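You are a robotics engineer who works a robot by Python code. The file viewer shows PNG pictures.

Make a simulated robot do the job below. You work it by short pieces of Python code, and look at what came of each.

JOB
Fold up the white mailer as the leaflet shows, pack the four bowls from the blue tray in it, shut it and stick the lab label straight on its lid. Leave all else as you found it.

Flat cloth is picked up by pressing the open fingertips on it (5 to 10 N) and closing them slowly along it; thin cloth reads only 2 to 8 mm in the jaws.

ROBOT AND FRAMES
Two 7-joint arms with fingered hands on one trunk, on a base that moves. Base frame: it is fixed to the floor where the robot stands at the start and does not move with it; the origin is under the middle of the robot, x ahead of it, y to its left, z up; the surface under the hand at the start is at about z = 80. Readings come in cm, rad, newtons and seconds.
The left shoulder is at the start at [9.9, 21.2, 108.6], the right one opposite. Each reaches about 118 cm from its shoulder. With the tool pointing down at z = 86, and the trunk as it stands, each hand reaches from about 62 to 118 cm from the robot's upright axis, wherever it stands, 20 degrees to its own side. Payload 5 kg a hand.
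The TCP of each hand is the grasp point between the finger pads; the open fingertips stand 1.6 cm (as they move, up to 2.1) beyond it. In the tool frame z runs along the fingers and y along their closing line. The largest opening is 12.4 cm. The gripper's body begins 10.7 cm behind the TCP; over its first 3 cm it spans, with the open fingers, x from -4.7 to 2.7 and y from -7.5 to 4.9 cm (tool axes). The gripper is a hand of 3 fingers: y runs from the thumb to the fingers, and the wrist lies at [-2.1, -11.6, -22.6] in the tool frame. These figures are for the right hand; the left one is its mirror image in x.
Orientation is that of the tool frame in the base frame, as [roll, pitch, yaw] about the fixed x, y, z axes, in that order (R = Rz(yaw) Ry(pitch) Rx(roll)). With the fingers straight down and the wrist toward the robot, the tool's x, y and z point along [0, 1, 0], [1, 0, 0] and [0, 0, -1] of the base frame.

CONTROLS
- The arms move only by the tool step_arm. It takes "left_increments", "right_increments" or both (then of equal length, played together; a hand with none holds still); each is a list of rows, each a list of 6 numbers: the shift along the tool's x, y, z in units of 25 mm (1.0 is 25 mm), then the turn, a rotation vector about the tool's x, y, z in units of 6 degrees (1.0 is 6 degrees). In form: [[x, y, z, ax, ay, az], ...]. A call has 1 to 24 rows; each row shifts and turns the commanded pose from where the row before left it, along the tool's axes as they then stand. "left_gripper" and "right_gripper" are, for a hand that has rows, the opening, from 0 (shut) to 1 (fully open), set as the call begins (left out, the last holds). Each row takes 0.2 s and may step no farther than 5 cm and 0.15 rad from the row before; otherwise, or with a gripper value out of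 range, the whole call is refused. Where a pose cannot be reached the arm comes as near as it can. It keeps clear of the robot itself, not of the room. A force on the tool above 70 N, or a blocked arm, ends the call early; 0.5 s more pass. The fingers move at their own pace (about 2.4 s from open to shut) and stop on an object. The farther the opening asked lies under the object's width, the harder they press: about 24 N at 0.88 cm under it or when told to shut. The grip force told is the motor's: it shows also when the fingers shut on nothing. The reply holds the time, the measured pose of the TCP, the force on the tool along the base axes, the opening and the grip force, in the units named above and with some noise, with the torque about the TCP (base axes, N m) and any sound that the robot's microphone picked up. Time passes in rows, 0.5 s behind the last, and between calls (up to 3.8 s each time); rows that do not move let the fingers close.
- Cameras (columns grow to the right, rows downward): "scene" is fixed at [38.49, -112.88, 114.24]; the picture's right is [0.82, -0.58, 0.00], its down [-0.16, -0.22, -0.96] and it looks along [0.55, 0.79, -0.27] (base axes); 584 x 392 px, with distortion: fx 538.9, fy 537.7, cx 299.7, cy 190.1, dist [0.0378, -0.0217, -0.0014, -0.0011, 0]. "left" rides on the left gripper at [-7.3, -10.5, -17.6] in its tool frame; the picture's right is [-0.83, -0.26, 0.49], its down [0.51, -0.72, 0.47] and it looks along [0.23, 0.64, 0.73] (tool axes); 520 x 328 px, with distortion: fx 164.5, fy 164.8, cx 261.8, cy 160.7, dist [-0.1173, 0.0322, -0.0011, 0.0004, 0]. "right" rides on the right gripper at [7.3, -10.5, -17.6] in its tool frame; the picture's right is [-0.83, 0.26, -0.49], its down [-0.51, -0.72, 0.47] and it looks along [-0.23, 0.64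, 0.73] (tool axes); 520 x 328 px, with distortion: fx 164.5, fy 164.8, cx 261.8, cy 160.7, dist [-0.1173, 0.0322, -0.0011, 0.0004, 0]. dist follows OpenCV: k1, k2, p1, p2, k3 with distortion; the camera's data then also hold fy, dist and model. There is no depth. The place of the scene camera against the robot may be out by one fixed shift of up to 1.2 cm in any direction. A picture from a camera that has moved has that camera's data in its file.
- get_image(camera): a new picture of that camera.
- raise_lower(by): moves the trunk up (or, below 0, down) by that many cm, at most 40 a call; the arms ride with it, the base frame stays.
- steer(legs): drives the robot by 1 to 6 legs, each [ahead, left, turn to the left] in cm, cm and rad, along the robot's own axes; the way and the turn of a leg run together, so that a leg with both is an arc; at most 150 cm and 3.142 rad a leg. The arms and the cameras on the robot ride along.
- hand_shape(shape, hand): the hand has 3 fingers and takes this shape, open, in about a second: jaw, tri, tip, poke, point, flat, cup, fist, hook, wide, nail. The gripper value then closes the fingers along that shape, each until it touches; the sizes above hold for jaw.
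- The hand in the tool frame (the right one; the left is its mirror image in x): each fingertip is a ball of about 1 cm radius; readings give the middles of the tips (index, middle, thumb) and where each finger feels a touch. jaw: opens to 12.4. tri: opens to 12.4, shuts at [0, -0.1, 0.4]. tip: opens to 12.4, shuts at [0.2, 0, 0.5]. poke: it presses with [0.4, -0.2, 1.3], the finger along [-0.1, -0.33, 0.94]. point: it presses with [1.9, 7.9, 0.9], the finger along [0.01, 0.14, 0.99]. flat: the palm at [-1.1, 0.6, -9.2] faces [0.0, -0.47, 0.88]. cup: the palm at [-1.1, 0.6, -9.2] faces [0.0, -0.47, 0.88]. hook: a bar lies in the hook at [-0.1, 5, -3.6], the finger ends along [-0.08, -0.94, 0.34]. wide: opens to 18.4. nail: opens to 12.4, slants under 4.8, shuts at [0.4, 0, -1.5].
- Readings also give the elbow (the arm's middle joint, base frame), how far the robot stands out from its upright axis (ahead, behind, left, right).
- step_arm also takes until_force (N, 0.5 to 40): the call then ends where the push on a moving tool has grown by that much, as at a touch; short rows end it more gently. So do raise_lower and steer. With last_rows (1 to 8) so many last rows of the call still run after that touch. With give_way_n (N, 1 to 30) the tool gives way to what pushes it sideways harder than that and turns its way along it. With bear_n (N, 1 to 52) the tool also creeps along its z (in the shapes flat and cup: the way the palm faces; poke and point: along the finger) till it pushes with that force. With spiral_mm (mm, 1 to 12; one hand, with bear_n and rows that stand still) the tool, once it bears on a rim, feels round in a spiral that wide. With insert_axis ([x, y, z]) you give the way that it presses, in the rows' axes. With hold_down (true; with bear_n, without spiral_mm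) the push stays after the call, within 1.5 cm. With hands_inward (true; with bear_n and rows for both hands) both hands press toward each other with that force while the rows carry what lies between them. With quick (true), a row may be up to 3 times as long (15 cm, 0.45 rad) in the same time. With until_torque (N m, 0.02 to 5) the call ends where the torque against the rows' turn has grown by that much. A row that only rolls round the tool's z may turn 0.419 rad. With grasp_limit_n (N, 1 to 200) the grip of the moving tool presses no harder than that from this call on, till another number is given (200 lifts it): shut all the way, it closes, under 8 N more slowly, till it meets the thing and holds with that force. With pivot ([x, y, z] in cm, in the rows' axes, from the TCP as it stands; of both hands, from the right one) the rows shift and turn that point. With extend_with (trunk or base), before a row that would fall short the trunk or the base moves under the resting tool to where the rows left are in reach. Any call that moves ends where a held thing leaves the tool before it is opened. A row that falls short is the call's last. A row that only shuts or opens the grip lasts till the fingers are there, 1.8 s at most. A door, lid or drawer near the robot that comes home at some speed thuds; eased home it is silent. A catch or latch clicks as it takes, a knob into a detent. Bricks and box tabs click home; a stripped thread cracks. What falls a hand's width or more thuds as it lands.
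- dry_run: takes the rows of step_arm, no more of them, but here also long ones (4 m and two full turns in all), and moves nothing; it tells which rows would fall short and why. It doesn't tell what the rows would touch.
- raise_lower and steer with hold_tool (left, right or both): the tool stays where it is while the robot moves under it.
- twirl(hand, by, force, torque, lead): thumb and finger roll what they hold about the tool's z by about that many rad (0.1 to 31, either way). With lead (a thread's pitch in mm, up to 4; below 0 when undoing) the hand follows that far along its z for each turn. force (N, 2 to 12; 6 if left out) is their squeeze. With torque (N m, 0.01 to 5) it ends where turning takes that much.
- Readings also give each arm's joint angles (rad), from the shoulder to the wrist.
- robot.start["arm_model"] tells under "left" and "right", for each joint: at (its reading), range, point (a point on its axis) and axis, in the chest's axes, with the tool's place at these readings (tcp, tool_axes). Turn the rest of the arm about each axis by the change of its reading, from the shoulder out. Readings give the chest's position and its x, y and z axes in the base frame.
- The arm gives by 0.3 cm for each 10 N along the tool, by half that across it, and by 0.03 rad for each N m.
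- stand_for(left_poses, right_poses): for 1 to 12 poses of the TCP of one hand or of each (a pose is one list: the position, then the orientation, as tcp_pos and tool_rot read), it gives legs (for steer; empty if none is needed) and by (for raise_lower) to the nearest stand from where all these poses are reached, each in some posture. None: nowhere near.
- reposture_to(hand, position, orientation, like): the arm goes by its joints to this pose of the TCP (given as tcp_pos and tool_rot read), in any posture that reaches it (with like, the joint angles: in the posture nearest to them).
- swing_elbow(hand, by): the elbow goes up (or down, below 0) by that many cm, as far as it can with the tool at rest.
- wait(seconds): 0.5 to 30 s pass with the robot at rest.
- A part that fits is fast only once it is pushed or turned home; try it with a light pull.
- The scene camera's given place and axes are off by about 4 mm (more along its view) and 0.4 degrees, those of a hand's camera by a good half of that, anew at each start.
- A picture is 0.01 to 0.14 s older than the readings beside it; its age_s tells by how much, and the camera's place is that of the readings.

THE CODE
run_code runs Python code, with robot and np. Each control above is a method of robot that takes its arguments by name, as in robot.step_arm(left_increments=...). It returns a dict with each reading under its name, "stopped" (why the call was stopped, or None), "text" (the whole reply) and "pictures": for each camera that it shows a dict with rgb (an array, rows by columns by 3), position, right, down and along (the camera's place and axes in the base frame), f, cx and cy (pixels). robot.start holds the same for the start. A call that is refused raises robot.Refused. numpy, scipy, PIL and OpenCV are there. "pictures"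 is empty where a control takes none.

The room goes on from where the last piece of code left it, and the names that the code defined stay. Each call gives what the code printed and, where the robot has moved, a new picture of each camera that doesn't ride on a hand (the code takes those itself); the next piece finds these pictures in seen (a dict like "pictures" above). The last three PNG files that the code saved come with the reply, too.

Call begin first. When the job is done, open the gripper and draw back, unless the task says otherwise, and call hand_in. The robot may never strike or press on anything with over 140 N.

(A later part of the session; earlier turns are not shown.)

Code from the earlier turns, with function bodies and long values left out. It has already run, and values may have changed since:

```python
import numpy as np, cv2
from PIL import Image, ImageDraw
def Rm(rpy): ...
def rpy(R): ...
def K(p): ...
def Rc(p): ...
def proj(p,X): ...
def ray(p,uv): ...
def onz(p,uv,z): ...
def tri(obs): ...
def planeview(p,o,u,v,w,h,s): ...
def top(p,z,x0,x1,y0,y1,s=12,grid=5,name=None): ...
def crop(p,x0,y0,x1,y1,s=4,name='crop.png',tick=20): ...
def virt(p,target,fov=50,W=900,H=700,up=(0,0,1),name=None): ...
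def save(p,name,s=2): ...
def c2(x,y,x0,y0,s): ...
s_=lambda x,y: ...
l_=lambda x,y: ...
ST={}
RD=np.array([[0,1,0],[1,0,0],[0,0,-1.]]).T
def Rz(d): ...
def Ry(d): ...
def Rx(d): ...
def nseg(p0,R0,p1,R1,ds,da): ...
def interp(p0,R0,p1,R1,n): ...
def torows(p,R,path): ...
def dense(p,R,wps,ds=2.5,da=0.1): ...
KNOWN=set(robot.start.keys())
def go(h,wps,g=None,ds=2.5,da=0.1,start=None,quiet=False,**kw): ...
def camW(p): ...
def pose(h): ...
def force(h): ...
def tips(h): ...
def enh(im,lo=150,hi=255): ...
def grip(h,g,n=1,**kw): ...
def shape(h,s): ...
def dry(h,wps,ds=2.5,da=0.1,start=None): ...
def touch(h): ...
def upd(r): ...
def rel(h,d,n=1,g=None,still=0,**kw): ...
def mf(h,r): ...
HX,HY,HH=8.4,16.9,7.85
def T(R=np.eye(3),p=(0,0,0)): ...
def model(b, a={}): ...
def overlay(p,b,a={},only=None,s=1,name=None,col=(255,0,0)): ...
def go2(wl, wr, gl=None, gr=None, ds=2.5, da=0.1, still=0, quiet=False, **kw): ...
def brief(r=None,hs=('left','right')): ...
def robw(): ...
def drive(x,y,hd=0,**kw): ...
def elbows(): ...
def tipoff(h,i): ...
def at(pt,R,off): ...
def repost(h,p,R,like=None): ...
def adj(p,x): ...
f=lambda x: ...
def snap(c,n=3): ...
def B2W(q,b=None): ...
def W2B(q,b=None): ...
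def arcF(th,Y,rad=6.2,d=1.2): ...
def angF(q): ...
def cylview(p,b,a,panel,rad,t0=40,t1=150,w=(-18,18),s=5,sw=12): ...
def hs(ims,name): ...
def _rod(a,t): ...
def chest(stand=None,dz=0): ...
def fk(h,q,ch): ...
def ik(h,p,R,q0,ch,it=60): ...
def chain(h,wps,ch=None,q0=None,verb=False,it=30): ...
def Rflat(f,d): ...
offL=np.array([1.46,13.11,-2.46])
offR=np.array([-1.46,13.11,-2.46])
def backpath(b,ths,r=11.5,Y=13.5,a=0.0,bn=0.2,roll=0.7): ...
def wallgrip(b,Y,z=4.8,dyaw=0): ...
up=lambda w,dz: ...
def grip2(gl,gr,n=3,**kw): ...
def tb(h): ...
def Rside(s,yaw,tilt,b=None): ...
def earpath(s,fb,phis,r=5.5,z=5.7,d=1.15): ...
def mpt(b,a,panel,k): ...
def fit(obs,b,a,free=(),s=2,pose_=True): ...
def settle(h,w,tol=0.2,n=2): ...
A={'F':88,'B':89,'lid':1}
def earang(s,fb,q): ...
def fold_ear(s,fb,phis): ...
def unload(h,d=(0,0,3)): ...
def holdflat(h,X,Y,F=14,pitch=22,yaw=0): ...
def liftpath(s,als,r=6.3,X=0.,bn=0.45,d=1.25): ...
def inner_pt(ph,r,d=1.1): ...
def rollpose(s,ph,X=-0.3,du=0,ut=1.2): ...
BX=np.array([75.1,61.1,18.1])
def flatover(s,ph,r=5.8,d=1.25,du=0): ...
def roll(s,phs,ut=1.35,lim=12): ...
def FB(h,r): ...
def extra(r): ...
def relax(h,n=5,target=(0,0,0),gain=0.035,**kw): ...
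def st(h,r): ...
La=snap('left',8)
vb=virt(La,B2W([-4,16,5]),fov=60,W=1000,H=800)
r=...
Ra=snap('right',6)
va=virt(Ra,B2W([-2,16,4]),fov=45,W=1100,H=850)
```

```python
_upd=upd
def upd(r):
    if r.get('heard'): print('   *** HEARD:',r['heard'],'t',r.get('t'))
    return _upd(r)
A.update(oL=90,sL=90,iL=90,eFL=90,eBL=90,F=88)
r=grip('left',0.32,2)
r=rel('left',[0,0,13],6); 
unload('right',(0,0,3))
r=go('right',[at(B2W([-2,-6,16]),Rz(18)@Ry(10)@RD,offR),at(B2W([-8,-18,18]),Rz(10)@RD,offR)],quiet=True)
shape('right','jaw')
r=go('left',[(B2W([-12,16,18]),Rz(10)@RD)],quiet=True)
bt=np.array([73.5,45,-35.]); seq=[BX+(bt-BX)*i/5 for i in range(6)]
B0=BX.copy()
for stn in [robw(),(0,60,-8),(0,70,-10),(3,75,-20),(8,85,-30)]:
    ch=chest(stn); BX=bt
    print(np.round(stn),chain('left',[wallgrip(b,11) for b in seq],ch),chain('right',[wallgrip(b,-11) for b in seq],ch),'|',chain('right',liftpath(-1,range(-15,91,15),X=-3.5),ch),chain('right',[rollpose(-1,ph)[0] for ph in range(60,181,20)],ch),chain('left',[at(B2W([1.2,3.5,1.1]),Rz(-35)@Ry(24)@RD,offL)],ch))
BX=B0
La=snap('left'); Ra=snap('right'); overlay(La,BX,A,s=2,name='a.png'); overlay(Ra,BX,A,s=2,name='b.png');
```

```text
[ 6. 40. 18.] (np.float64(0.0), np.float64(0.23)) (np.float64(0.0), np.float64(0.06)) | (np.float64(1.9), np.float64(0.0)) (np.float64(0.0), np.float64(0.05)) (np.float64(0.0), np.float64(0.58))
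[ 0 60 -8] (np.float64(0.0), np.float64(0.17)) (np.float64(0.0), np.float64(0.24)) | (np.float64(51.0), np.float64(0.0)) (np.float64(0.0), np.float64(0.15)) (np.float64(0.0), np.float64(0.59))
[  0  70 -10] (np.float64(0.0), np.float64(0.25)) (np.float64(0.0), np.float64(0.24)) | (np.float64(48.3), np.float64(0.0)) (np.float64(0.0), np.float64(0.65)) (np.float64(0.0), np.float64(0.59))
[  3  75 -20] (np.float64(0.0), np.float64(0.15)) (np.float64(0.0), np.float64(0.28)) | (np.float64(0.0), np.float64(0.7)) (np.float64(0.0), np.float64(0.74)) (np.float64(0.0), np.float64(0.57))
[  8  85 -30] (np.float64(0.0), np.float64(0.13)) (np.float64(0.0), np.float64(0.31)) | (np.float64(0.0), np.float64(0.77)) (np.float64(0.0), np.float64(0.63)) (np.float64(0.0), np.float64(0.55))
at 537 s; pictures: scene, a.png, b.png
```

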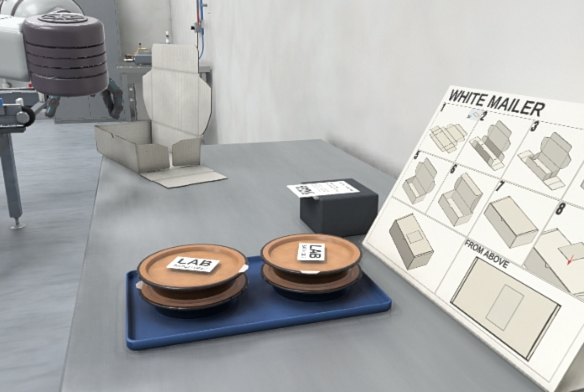

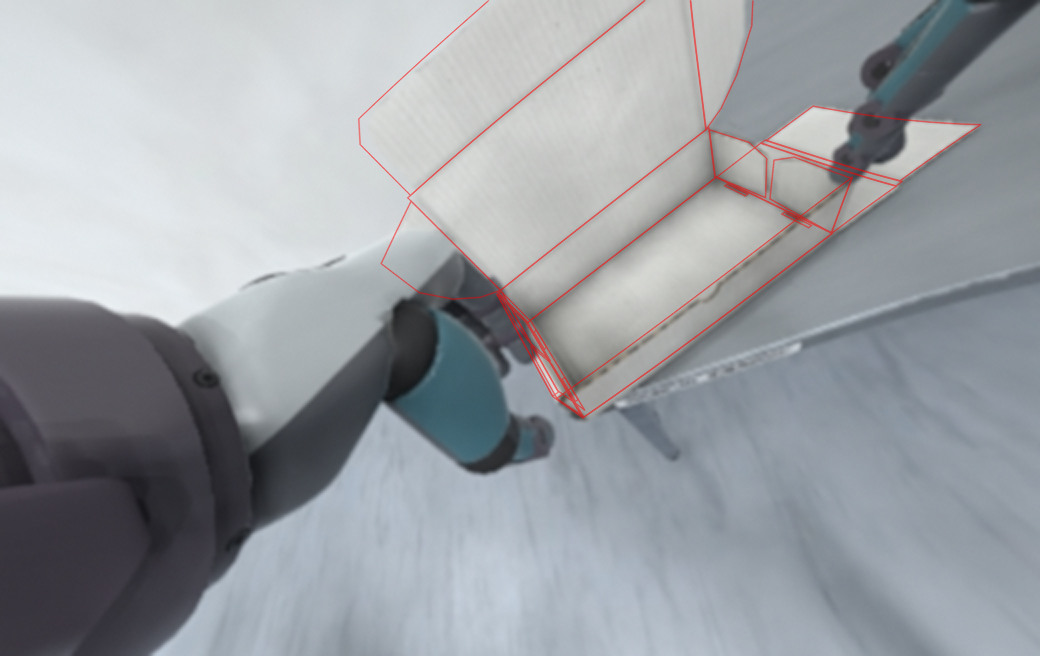

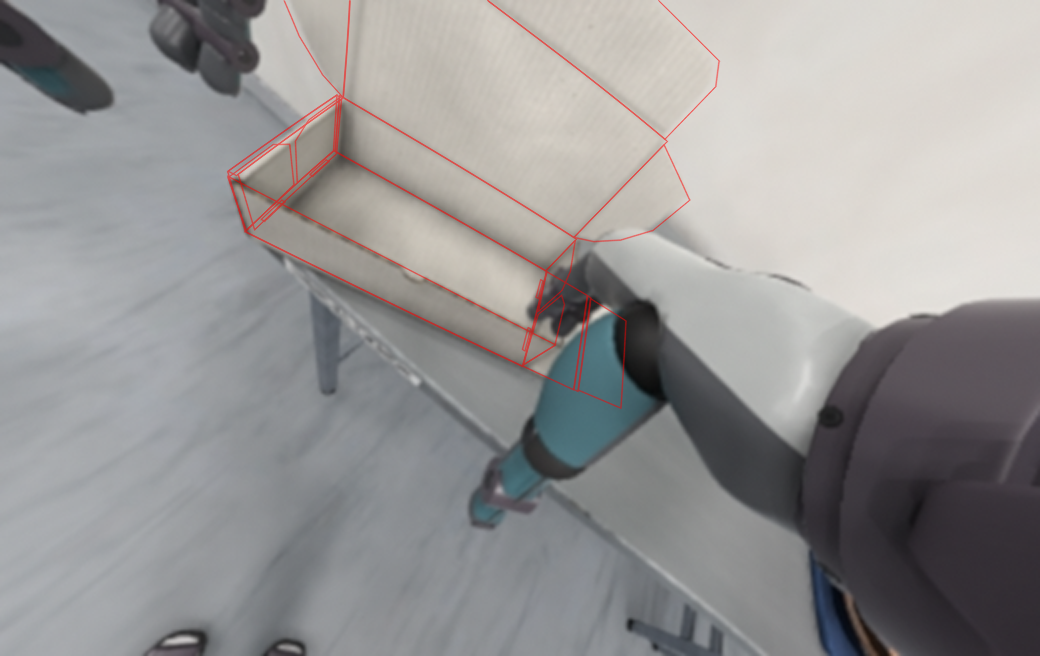

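```python
BX=np.array([74.8,61.0,18.1]); seq=[BX+(bt-BX)*i/5 for i in range(6)]
wl,wr=wallgrip(BX,11),wallgrip(BX,-11)
r=go2([up(wl,12)],[up(wr,12)],gl=0.35,gr=0.35)
drive(-6,64,-10,hold_tool='both')
print(chain('left',[wallgrip(b,11) for b in seq]),chain('right',[wallgrip(b,-11) for b in seq]))
r=go2([up(wl,7)],[up(wr,7)]); settle('left',up(wl,6)); settle('right',up(wr,6))
r=go2([wl],[wr],ds=1.5)
r=grip2(0,0,4,grasp_limit_n=12); brief(r)
r=go2([wallgrip(b,11) for b in seq[1:]],[wallgrip(b,-11) for b in seq[1:]],ds=1,da=0.05,still=2)
r=grip2(.35,.35,3)
r=go2([up(wallgrip(bt,11),12)],[up(wallgrip(bt,-11),12)])
BX=bt.copy()
La=snap('left'); Ra=snap('right'); overlay(La,BX,A,s=2,name='a.png'); overlay(Ra,BX,A,s=2,name='b.png');
```

```text
t=539.6 L p=[63.25 68.89 96.98] F=[0.3 0.4 0.9] op=4.21 g=0.1  | R p=[70.29 47.82 96.87] F=[-0.   0.1  0.1] op=4.37 g=0.0  |   
robot [ -5.8   63.73 -10.16]
t=549.6 L p=[63.15 68.77 96.87] F=[ 1.5  0.  -0.5] op=4.21 g=0.0  | R p=[70.36 47.88 96.91] F=[ 0.7 -0.8  0.5] op=4.38 g=0.0  |   
(np.float64(0.0), np.float64(0.33)) (np.float64(0.0), np.float64(0.34))
t=550.7 L p=[63.34 68.74 91.93] F=[-1.  -0.   0.7] op=4.21 g=0.1  | R p=[70.09 48.04 91.81] F=[ 0.9  0.3 -0.2] op=4.38 g=0.0  |   
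t=553.9 L p=[63.44 68.76 84.8 ] F=[-0.7 -0.3 -0.1] op=4.21 g=0.1  | R p=[70.26 48.   85.09] F=[ 0.7  0.1 -0.5] op=4.38 g=0.1  |   
t=556.7 L p=[63.46 68.79 84.82] F=[-0.2 -0.1  0.1] op=0.2 g=12.2 T=[[63.61, 67.93, 84.29], [62.82, 70.17, 84.48], [62.98, 68.58, 84.53]] | R p=[70.28 47.99 85.12] F=[0.1 0.1 0.3] op=0.01 g=11.8 T=[[69.72, 48.79, 84.44], [70.61, 46.42, 84.72], [69.83, 47.79, 84.81]] |   
t=561.2 L p=[72.79 58.75 85.  ] F=[0.3 0.  0.1] op=0.05 g=12.0 T=[[72.06, 58.23, 84.49], [73.58, 60.22, 84.62], [72.33, 59.08, 84.74]] | R p=[60.22 40.74 85.12] F=[ 0.5 -0.3  4. ] op=0.01 g=12.2 T=[[60.59, 41.62, 84.48], [59.27, 39.62, 84.7], [59.86, 41.11, 84.81]] |   
t=564.9 L p=[72.86 58.93 96.95] F=[ 0.5  0.3 -0.8] op=4.43 g=0.1  | R p=[60.36 40.93 97.04] F=[-0.8  0.1  0.1] op=4.39 g=0.0  |
at 565 s; pictures: scene, a.png, b.png
```

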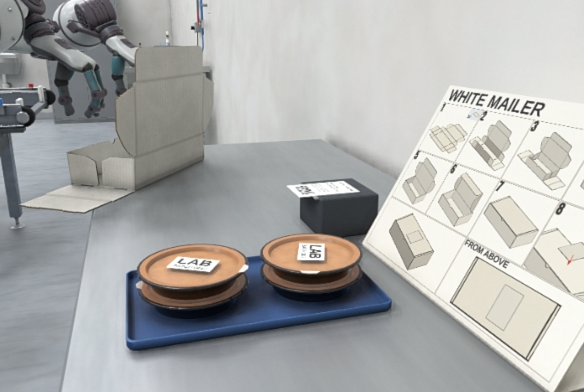

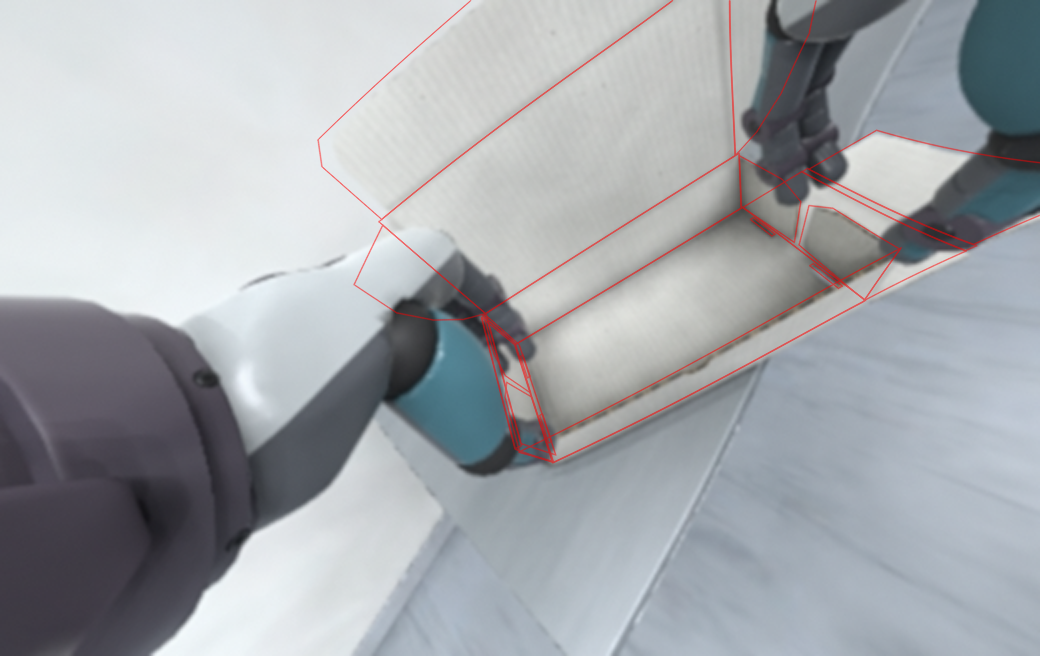

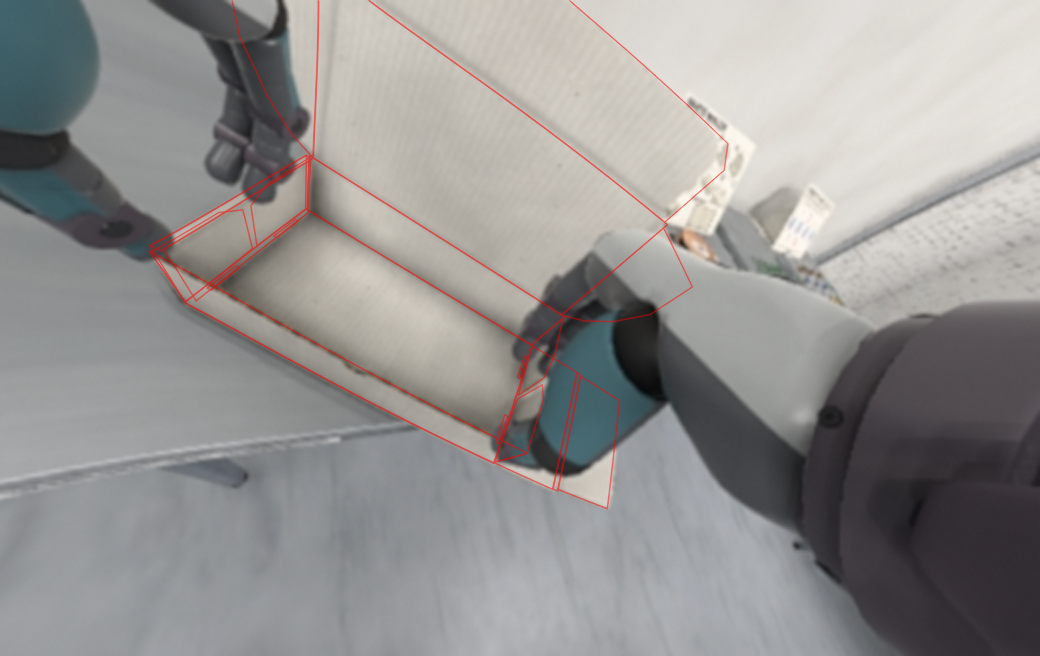

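```python
r=go2([(B2W([-14,8,19]),Rz(-35)@RD)],[(B2W([-12,-24,18]),Rz(-20)@RD)])
drive(6,83,-30,hold_tool='both')
shape('left','flat'); shape('right','flat')
holdflat('left',1.2,3.8,F=15,pitch=24)
La=snap('left'); Sa=snap('scene'); overlay(La,BX,A,s=2,name='a.png'); overlay(virt(Sa,[70,40,92],fov=26),BX,A,name='c.png'); elbows()
```

```text
t=567.2 L p=[66.65 59.37 99.15] F=[0.1 0.3 0.3] op=4.43 g=0.1  | R p=[49.79 32.26 97.85] F=[-0.6  0.2  0. ] op=4.39 g=0.1  |   
robot [  5.67  83.19 -29.81]
t=575.2 L p=[66.62 59.34 99.11] F=[ 0.4  0.1 -1. ] op=4.43 g=0.0  | R p=[49.56 32.3  97.96] F=[ 0.  -1.1  0. ] op=4.39 g=0.0  |   
t=589.2 L p=[65.3  53.56 83.35] F=[-2.   1.6 13.3] op=11.9 g=0.1 T=[None, [76.93, 47.27, 80.35], None] |   
[[1.5, 3.8, 0.2]]
elbows [ 70.62 100.81 105.96] [ -0.18  12.73 113.38] J [1.861, 0.66, -1.412, 1.955, 1.103, -1.531, 1.18] [1.951, 1.175, -1.255, 2.304, 1.093, -1.349, 0.976]
at 589 s; pictures: scene, a.png, c.png
```

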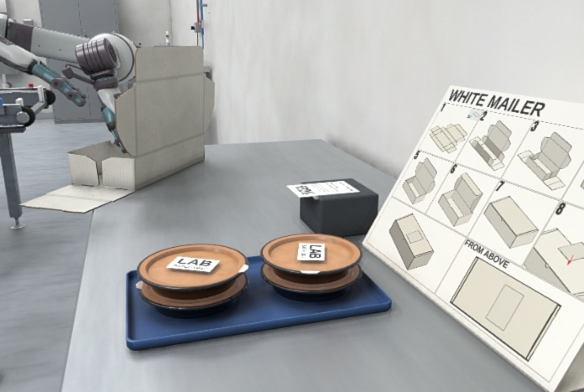

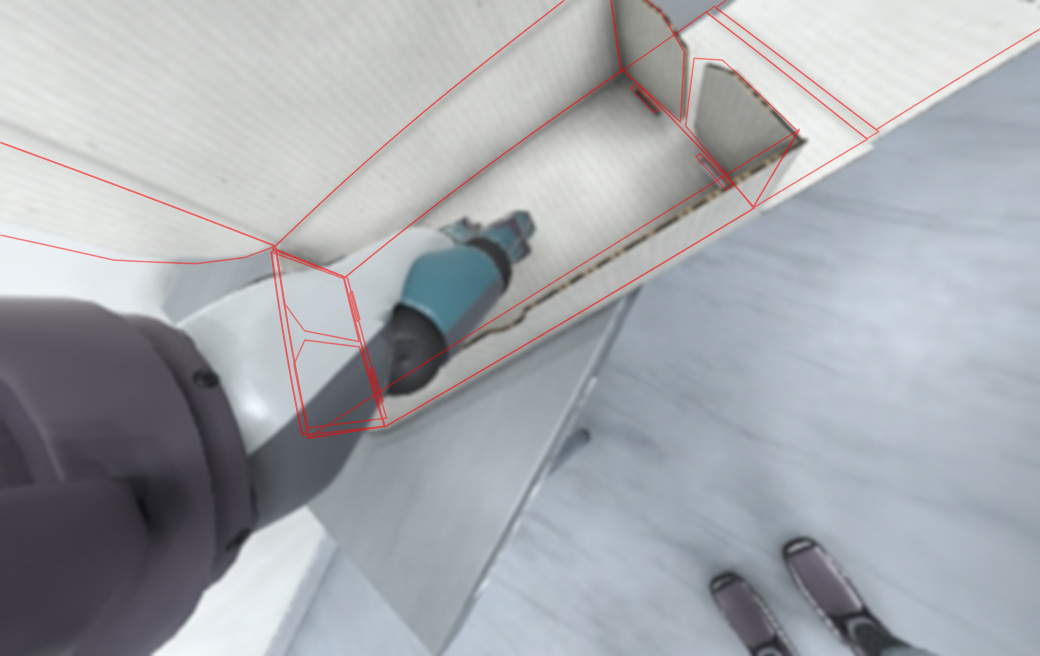

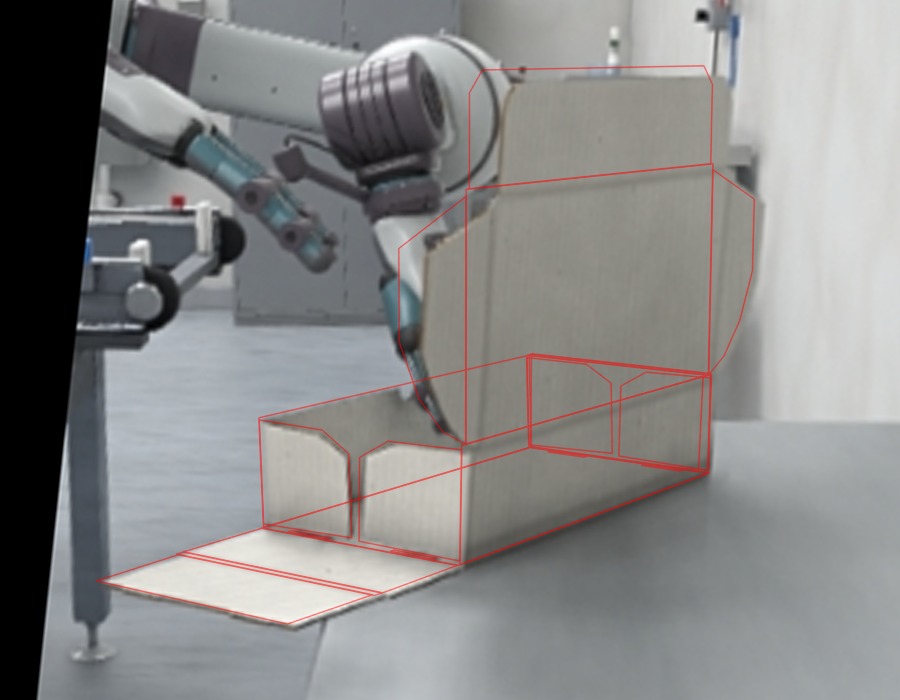

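```python
BX[:2]+=(Rz(-35)@[-0.25,0,0])[:2]; A.update(B=87.5,lid=-2,F=87)
XL=-3.2
w1=liftpath(-1,[-22],X=XL)[0]; w0=(w1[0]+Rz(BX[2])@[0,-16,0],w1[1])
print(chain('right',[up(w0,22),w0,w1]+liftpath(-1,range(0,91,30),X=XL),verb=True))
r=go('right',[up(w0,24),w0]); settle('right',w0,0.4); print([W2B(q).round(1) for q in tips('right')])
r=go('right',[w1]); settle('right',liftpath(-1,[-15],X=XL)[0]); print([W2B(q).round(1) for q in tips('right')])
for a0,a1 in[(-15,10),(10,25),(25,42),(42,60),(60,70),(70,80),(80,90)]:
    W=liftpath(-1,np.linspace(a0,a1,4)[1:],X=XL); r=go('right',W+W[-1:]*2,ds=1.2,quiet=True)
    print(a1,W2B(tips('right')[1]),FB('right',r),tb('right'),FB('left',r))
    if np.linalg.norm(mf('right',r))>5: break
La=snap('left'); Sa=snap('scene'); overlay(La,BX,dict(A,oR=90),s=2,name='a.png'); overlay(virt(Sa,[70,40,92],fov=26),BX,dict(A,oR=90),name='c.png');
```

```text
[ 0.94  0.71  0.14  1.28  2.19 -1.66 -1.35] 0.0 0.35 elb [ 1. 25. 84.] wr [30. -9. 91.]
[ 1.    0.6   0.    0.78  2.07 -1.78 -1.81] 0.0 0.22 elb [ 6. 27. 82.] wr [30. -9. 69.]
[ 0.87  0.45  0.    1.13  2.   -1.55 -1.66] 0.0 0.46 elb [ 7. 34. 76.] wr [39.  5. 69.]
[ 0.87  0.46  0.02  1.17  2.01 -1.55 -1.62] 0.0 0.46 elb [ 6. 34. 76.] wr [38.  4. 71.]
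[ 0.85  0.51  0.01  1.29  2.   -1.51 -1.52] 0.0 0.5 elb [ 4. 32. 77.] wr [38.  4. 76.]
[ 0.87  0.62 -0.07  1.46  1.93 -1.42 -1.36] 0.0 0.59 elb [ 2. 29. 80.] wr [39.  5. 85.]
[ 0.93  0.74 -0.21  1.59  1.84 -1.34 -1.19] 0.0 0.67 elb [ 1. 25. 84.] wr [41.  8. 92.]
(np.float64(0.0), np.float64(0.22))
t=595.4 R p=[44.93 11.29 66.95] F=[-0.5 -0.3  0.1] op=0.0 g=0.0  |   
t=596.1 R p=[44.98 11.43 64.53] F=[0.1 0.4 1. ] op=0.0 g=0.0  |   
[array([ -5. , -38.9,  -4.3]), array([ -1.6, -38.1,  -3.7]), array([ -9. , -43.7,  -6.6])]
t=598.1 R p=[53.78 24.52 64.58] F=[-0.3 -0.3 -0.6] op=0.0 g=0.0  |   
[array([ -5.3, -23.3,  -3.5]), array([ -2. , -22.5,  -2.9]), array([ -9.4, -28. ,  -5.8])]
10 [ -1.97 -23.39  -0.39] [ 0.1 -0.2 -1.1] [[-2.0, -23.3, 0.6]] [-0.2 -0.2 13.2]
25 [ -1.91 -22.97   1.06] [-0.3 -0.2 -2.6] [[-2.4, -22.1, 2.1]] [-1.2 -0.1 13.4]
42 [ -1.81 -22.7    3.76] [ 0.2 -1.5 -1.5] [[-2.3, -21.8, 4.4]] [-0.4 -0.3 13.2]
60 [ -2.07 -21.11   4.83] [ 0.4 -1.7 -1. ] [[-2.4, -20.1, 5.4]] [-0.6  0.  13. ]
70 [ -2.06 -20.19   5.22] [ 0.4 -1.7 -0.9] [[-2.5, -19.2, 5.8]] [-0.5  0.  12.6]
80 [ -1.95 -19.13   6.06] [ 0.1 -1.5 -1. ] [[-2.2, -18.1, 6.4]] [-0.5  0.2 13. ]
90 [ -1.88 -18.28   6.41] [-0.2 -4.4 -0.1] [[-2.3, -17.1, 6.8]] [-0.3  0.6 13.1]
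at 610 s; pictures: scene, a.png, c.png
```

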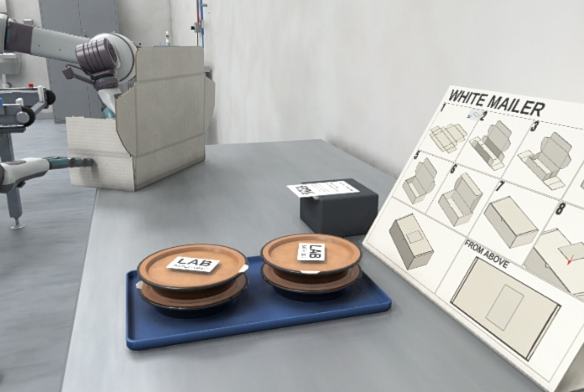

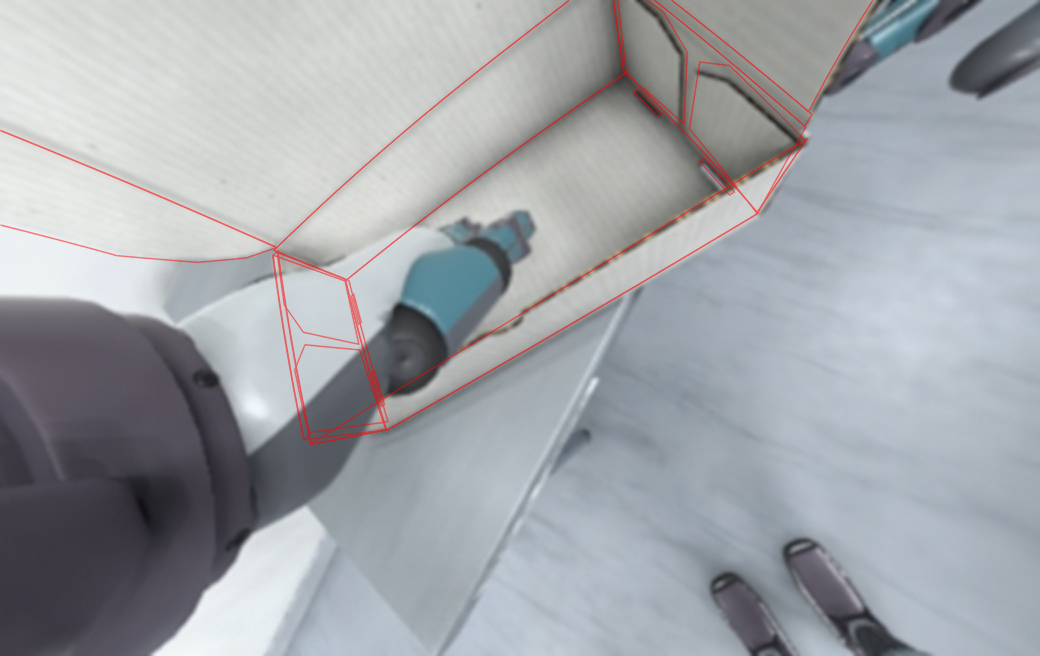

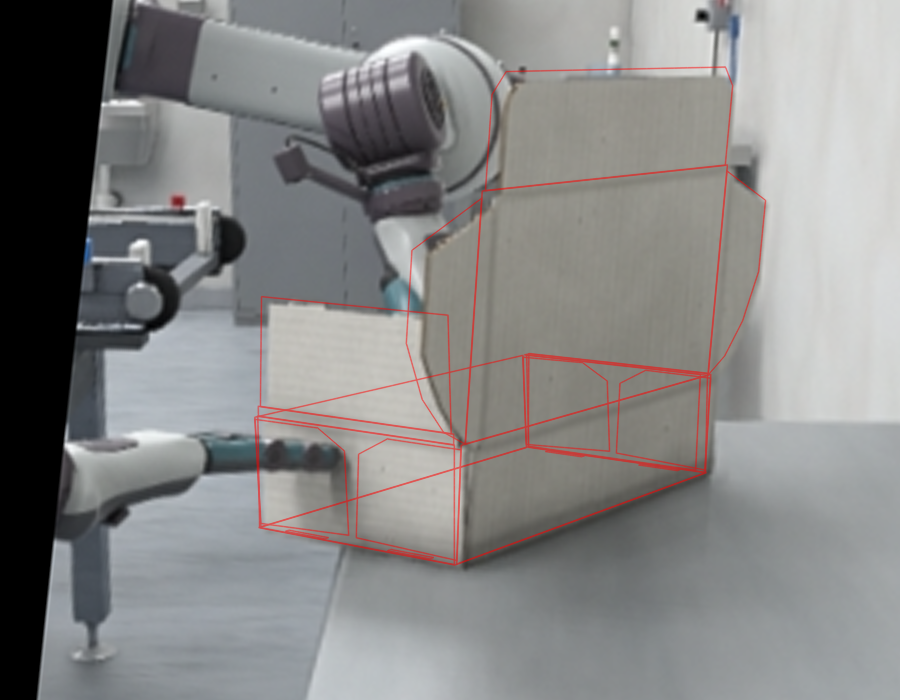

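```python
r=go('right',[flatover(-1,0,r=-1.5,d=2.2),flatover(-1,0,d=2.2)],ds=1.2,quiet=True)
for a0,a1 in[(0,15),(15,35),(35,60),(60,85),(85,100)]:
    W=[flatover(-1,p) for p in np.linspace(a0,a1,4)[1:]]; r=go('right',W+W[-1:]*2,ds=1.2,quiet=True)
    print(a1,W2B(tips('right')[1]),FB('right',r),tb('right'),FB('left',r))
    if np.linalg.norm(mf('right',r))>6: raise SystemExit
r=go('right',[flatover(-1,p) for p in (85,70,55)]+[flatover(-1,40,du=2),flatover(-1,35,du=8),flatover(-1,35,du=16)],ds=1.2)
shape('right','jaw')
w,g,_=rollpose(-1,65,du=11,ut=1.3)
r=go('right',[w],g=g); settle('right',w)
r=go('right',[rollpose(-1,65,du=3,ut=1.3)[0]],ds=1); print(tb('right'))
roll(-1,[65,80,95,110,125],ut=1.3)
La=snap('left'); overlay(La,BX,dict(A,oR=90,sR=62,iR=63),s=2,name='a.png');
```

```text
15 [  1.25 -16.47  14.33] [ 0.3 -1.  -0.1] [[0.9, -15.3, 14.5]] [ 0.6  0.9 13. ]
35 [  1.38 -14.54  14.22] [-0.1 -1.4  0.6] [[0.9, -13.3, 14.2]] [ 0.8  0.9 12.8]
60 [  1.12 -12.13  12.47] [ 1.  -1.8  1.2] [[1.1, -11.7, 11.8]] [ 0.8  1.1 12.8]
85 [  1.22 -10.91  10.15] [-0.3 -1.   1.4] [[1.2, -10.6, 9.4]] [ 0.8  0.8 13.2]
100 [  1.39 -10.25   8.54] [ 0.  -1.1  1.6] [[1.3, -10.3, 7.7]] [ 0.9  1.2 12.6]
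t=624.0 R p=[47.15 11.1  89.95] F=[-0.5  0.8  0.6] op=0.0 g=0.0  |   
t=626.8 R p=[58.3  23.92 89.58] F=[ 0.1 -0.6 -0.8] op=6.53 g=0.0  |   
t=629.9 R p=[62.6  30.52 89.48] F=[-0.8 -0.1  0.7] op=6.53 g=0.1  |   
[]
65 [[1.3, -11.8, 12.1], [-0.4, -18.4, 6.6]] F [-0.3 -0.5  0.8] op 6.54 0.0 [[0.7, -11.2, 11.2]] [ 0.6  1.3 12.9] {}
80 [[1.2, -11.1, 10.5], [-0.2, -18.4, 5.7]] F [-0.3  0.3  0.8] op 6.6 0.1 [[0.9, -10.4, 9.4]] [ 0.7  0.4 13.1] {}
95 [[1.4, -10.3, 9.1], [-0.2, -18.1, 5.5]] F [ 0.  -0.4  1.1] op 6.54 0.0 [[1.2, -10.1, 8.0], [-0.3, -17.1, 5.6]] [ 1.  -0.2 12.4] {}
110 [[1.3, -10.8, 7.2], [-0.2, -18.3, 4.9]] F [-0.  -2.1  3. ] op 5.55 0.6 [[1.7, -10.7, 6.1], [-0.3, -17.3, 4.9]] [ 0.9  0.3 12.8] {}
125 [[1.2, -10.9, 5.8], [-0.5, -18.1, 4.6]] F [ 0.4 -2.7  3.3] op 5.27 0.7 [[1.5, -11.0, 4.7], [-0.4, -17.2, 4.6]] [ 0.9  0.1 12.9] {}
at 637 s; pictures: scene, a.png
```

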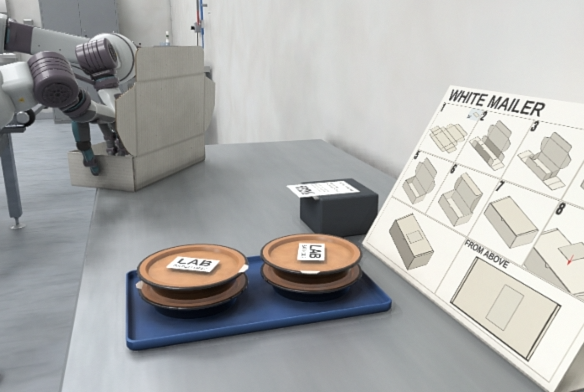

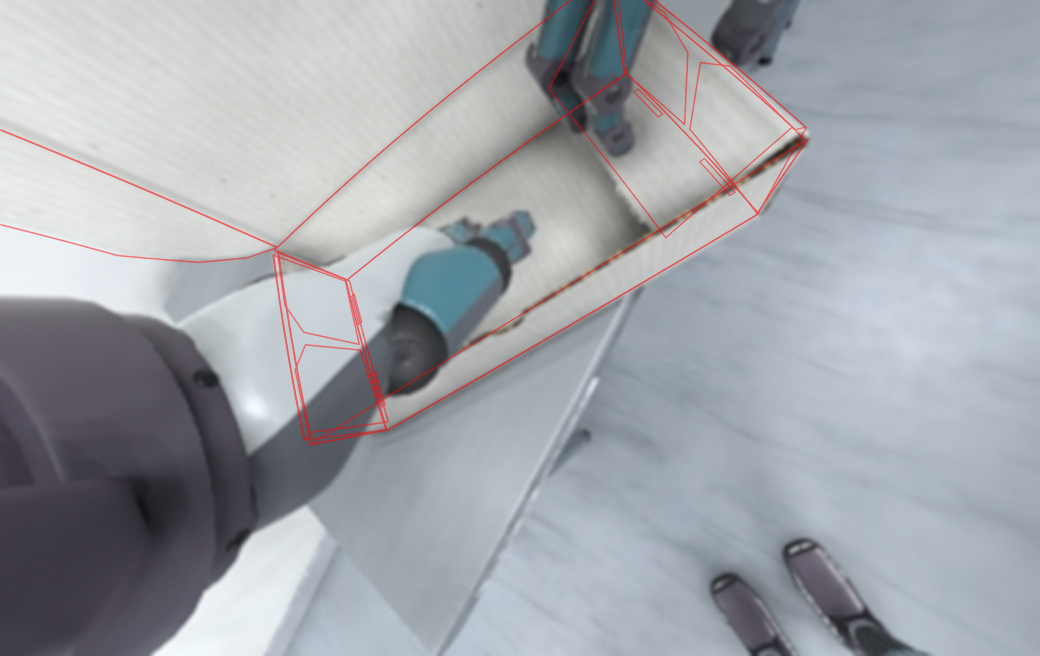

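```python
def rollpose(s,ph,X=-0.3,du=0,ut=1.2):
    f=inner_pt(ph,np.interp(ph,[120,160],[5.8,6.6]))
    th=np.array([ut,np.interp(ph,[60,90,120,140,160,180],[6.5,5.5,4.6,3.4,2.2,2.0])])
    dv=f-th; dist=np.linalg.norm(dv); tau=np.degrees(np.arctan2(dv[1],-dv[0])); m=(f+th)/2
    R=Rside(s,90,tau)
    return at(B2W([X,s*(HY+m[0]+du),m[1]]),R,np.array([0,-0.05,0.45])),float(np.clip((dist-2.05)/12.35,0,1)),tau
roll(-1,[135,145,154,161],ut=1.3,lim=8)
r=relax('right')
r=grip('right',0,4,grasp_limit_n=200); st('right',r)
r=relax('right',n=6)
r=upd(robot.wait(seconds=1)); st('right',r)
La=snap('left'); save(La,'a.png')
```

```text
135 [[1.3, -11.2, 4.7], [-0.3, -18.2, 3.7]] F [-0.6 -1.9  4. ] op 4.97 0.9 [[-1.2, -11.8, 3.9], [1.7, -11.5, 3.6], [-0.4, -17.2, 3.9]] [ 1.1 -0.1 12.4] {}
145 [[1.4, -11.8, 3.7], [-0.2, -18.1, 3.3]] F [-1.1 -1.7  3.1] op 4.28 1.6 [[-1.0, -12.5, 3.2], [1.4, -12.5, 3.1], [-0.2, -17.1, 3.4]] [ 0.8  0.4 13.1] {}
154 [[1.4, -12.6, 2.7], [-0.2, -18.0, 2.7]] F [ 0.1 -3.3  5.4] op 3.74 1.6 [[-1.0, -13.3, 2.4], [1.4, -13.3, 2.4], [-0.3, -17.3, 2.8]] [ 1.3 -0.2 12.3] {}
161 [[1.2, -13.1, 2.1], [-0.4, -18.0, 2.3]] F [ 0.4 -2.8  3.8] op 3.23 4.0 [[-1.2, -14.1, 1.8], [1.3, -14.1, 1.9], [-0.3, -17.1, 2.3]] [ 1.1  0.4 13.1] {}
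 relax [-0.3  0.8  0.8] 3.17 1.1 [[-1.1, -13.8, 1.7], [1.4, -13.9, 1.7], [-0.2, -17.2, 2.2]] {}
[[-1.0, -13.8, 2.0], [1.3, -13.8, 1.9], [-0.3, -18.0, 2.1]] [-0.3 -3.   0. ] 2.6 24.2 [[-1.1, -14.6, 1.7], [1.2, -14.5, 1.8], [-0.3, -17.3, 2.1]] {} 
 relax [ 0.  -3.9 -0.1] 2.46 23.5 [[-1.1, -14.6, 1.8], [1.4, -14.6, 1.8], [-0.3, -17.2, 2.2]] {}
 relax [-0.7 -3.4  0. ] 2.44 24.5 [[-1.1, -14.7, 1.8], [1.3, -14.7, 1.9], [-0.3, -17.1, 2.2]] {}
 relax [ 0.7 -3.1 -0.3] 2.2 23.7 [[-1.1, -15.0, 1.8], [1.2, -15.1, 1.9], [-0.4, -17.0, 2.1]] {}
 relax [-0.5 -3.8 -0.4] 2.12 23.8 [[-1.2, -15.3, 1.8], [1.1, -15.3, 1.9], [-0.3, -17.2, 2.1]] {}
 relax [ 0.4 -2.9 -0.1] 1.78 24.6 [[-1.2, -15.5, 1.9], [1.1, -15.6, 2.1], [-0.4, -17.2, 2.3]] {}
 relax [-0.6 -4.1  0. ] 1.34 23.4 [[-1.1, -16.2, 1.8], [1.4, -16.2, 2.0], [-0.2, -17.1, 2.1]] {}
[[-1.2, -15.5, 2.0], [1.3, -15.4, 2.1], [-0.2, -17.9, 2.1]] [ 0.2 -5.1 -0.1] 1.27 24.5 [[-1.1, -16.2, 2.0], [1.4, -16.2, 2.0], [-0.2, -17.2, 2.2]] {}
at 654 s; pictures: scene, a.png
```

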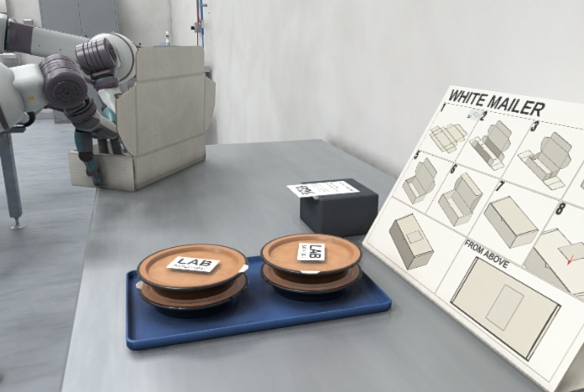

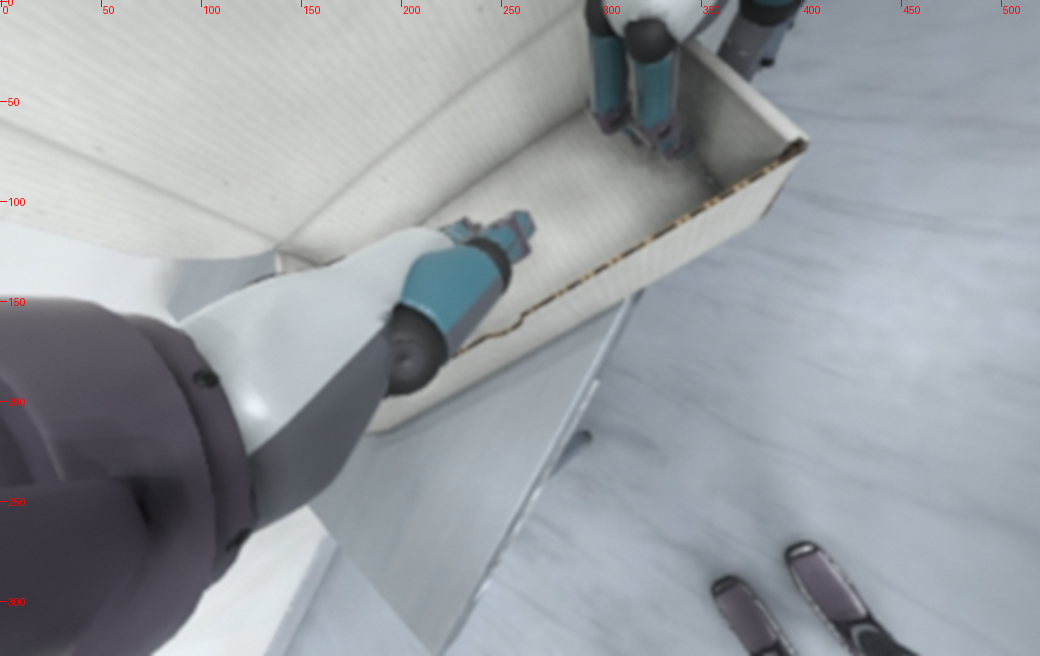

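```python
r=relax('right',n=6); st('right',r)
r=upd(robot.wait(seconds=1)); st('right',r)
for g in (0.09,0.13,0.19):
    r=grip('right',g,4); st('right',r)
La=snap('left',6)
va=virt(La,B2W([-2,-16,4]),fov=45,W=1100,H=850); Image.fromarray(enh(va['rgb'],30,230)).save('a.png')
```

```text
relax [ 0.3 -3.9  0.1] 1.27 23.8 [[-1.1, -16.2, 1.9], [1.4, -16.3, 2.0], [-0.2, -17.2, 2.1]] {}
 relax [-0.3 -1.9 -0.3] 1.27 24.1 [[-1.1, -16.2, 1.9], [1.5, -16.2, 2.0], [-0.2, -17.1, 2.0]] {}
 relax [ 0.5  0.8 -0.4] 1.11 24.1 [[-1.2, -16.2, 1.9], [1.2, -16.2, 2.1], [-0.4, -17.2, 2.1]] {}
[[-1.3, -15.5, 2.0], [1.1, -15.4, 2.0], [-0.3, -18.0, 2.2]] [ 0.5  0.8 -0.4] 1.11 24.1 [[-1.2, -16.2, 1.9], [1.2, -16.2, 2.1], [-0.4, -17.2, 2.1]] {} 
[[-1.3, -15.5, 2.0], [1.1, -15.4, 2.0], [-0.3, -18.0, 2.2]] [ 0.7  1.7 -0.2] 1.11 24.0 [[-1.3, -16.1, 2.0], [1.1, -16.2, 1.9], [-0.4, -17.2, 2.1]] {} 
   *** HEARD: click, click t 659.9
[[-1.2, -15.3, 2.2], [1.2, -15.3, 2.1], [-0.3, -18.0, 2.4]] [ 0.4  1.6 -1.6] 1.19 6.1 [[-1.3, -16.1, 2.1], [1.2, -16.1, 2.2], [-0.3, -17.1, 2.4]] {'heard': 'click, click'} 
[[-1.3, -15.1, 2.0], [1.1, -14.9, 2.0], [-0.4, -18.1, 2.2]] [0.4 0.5 0.4] 1.36 0.1 [] {} 
   *** HEARD: click, click t 662.7
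[[-1.2, -14.6, 2.0], [1.3, -14.6, 2.0], [-0.3, -18.9, 2.2]] [-0.1  0.2  0.2] 2.25 0.0 [] {'heard': 'click, click'}
at 663 s; pictures: scene, a.png
```

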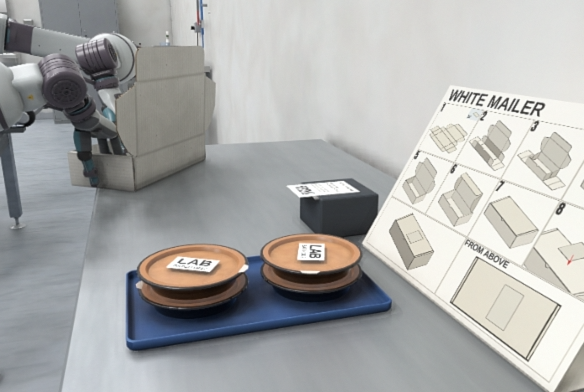

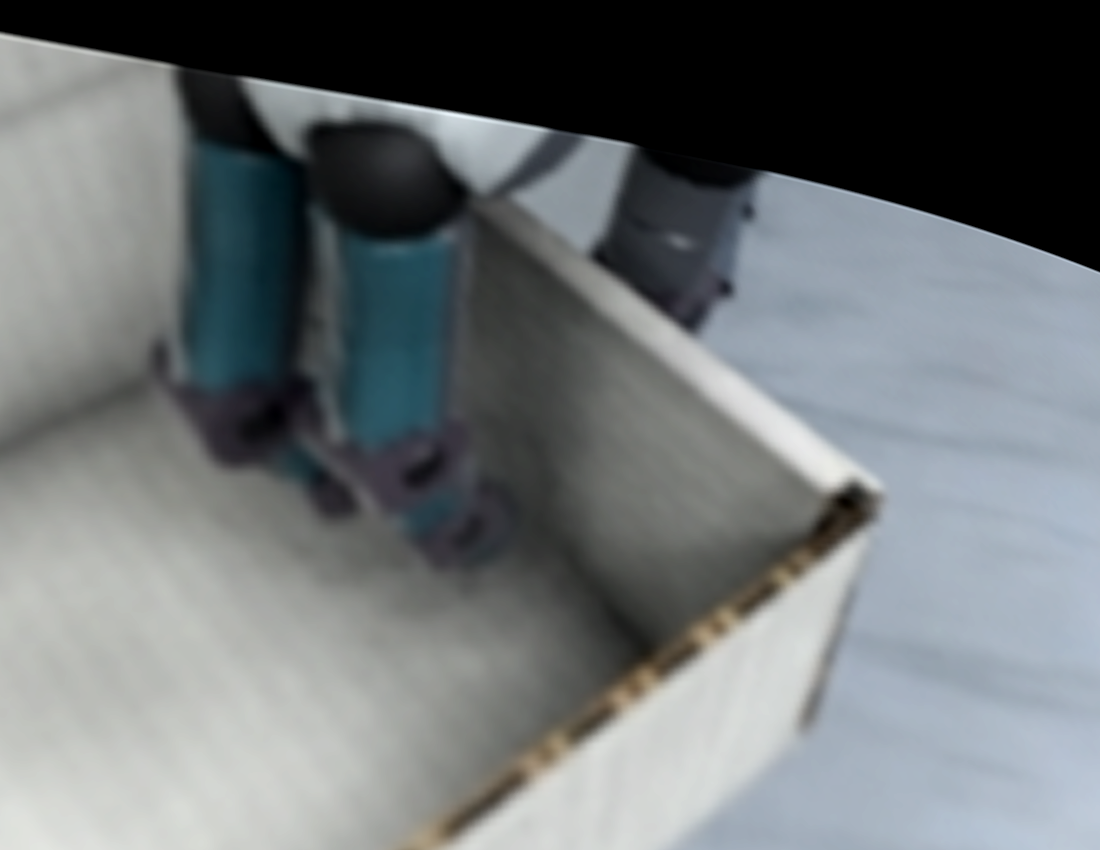

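```python
A.update(oR=90,sR=90,iR=90,eFR=90,eBR=90)
r=grip('right',0.32,2)
r=rel('right',[0,0,13],6)
unload('left',(0,0,3))
r=go('left',[at(B2W([-2,6,16]),Rz(-35)@Ry(10)@RD,offL),at(B2W([-6,14,18]),Rz(-35)@RD,offL)],quiet=True)
shape('left','jaw')
r=go('right',[(B2W([-12,-16,18]),Rz(-25)@RD)],quiet=True)
La=snap('left',5); Ra=snap('right',5); overlay(La,BX,A,s=2,name='a.png'); save(Ra,'b.png');
Sa=snap('scene',8); crop(Sa,115,220,400,360,4,'c.png',10);
```

```text
at 688 s; pictures: scene, a.png, b.png, c.png
```

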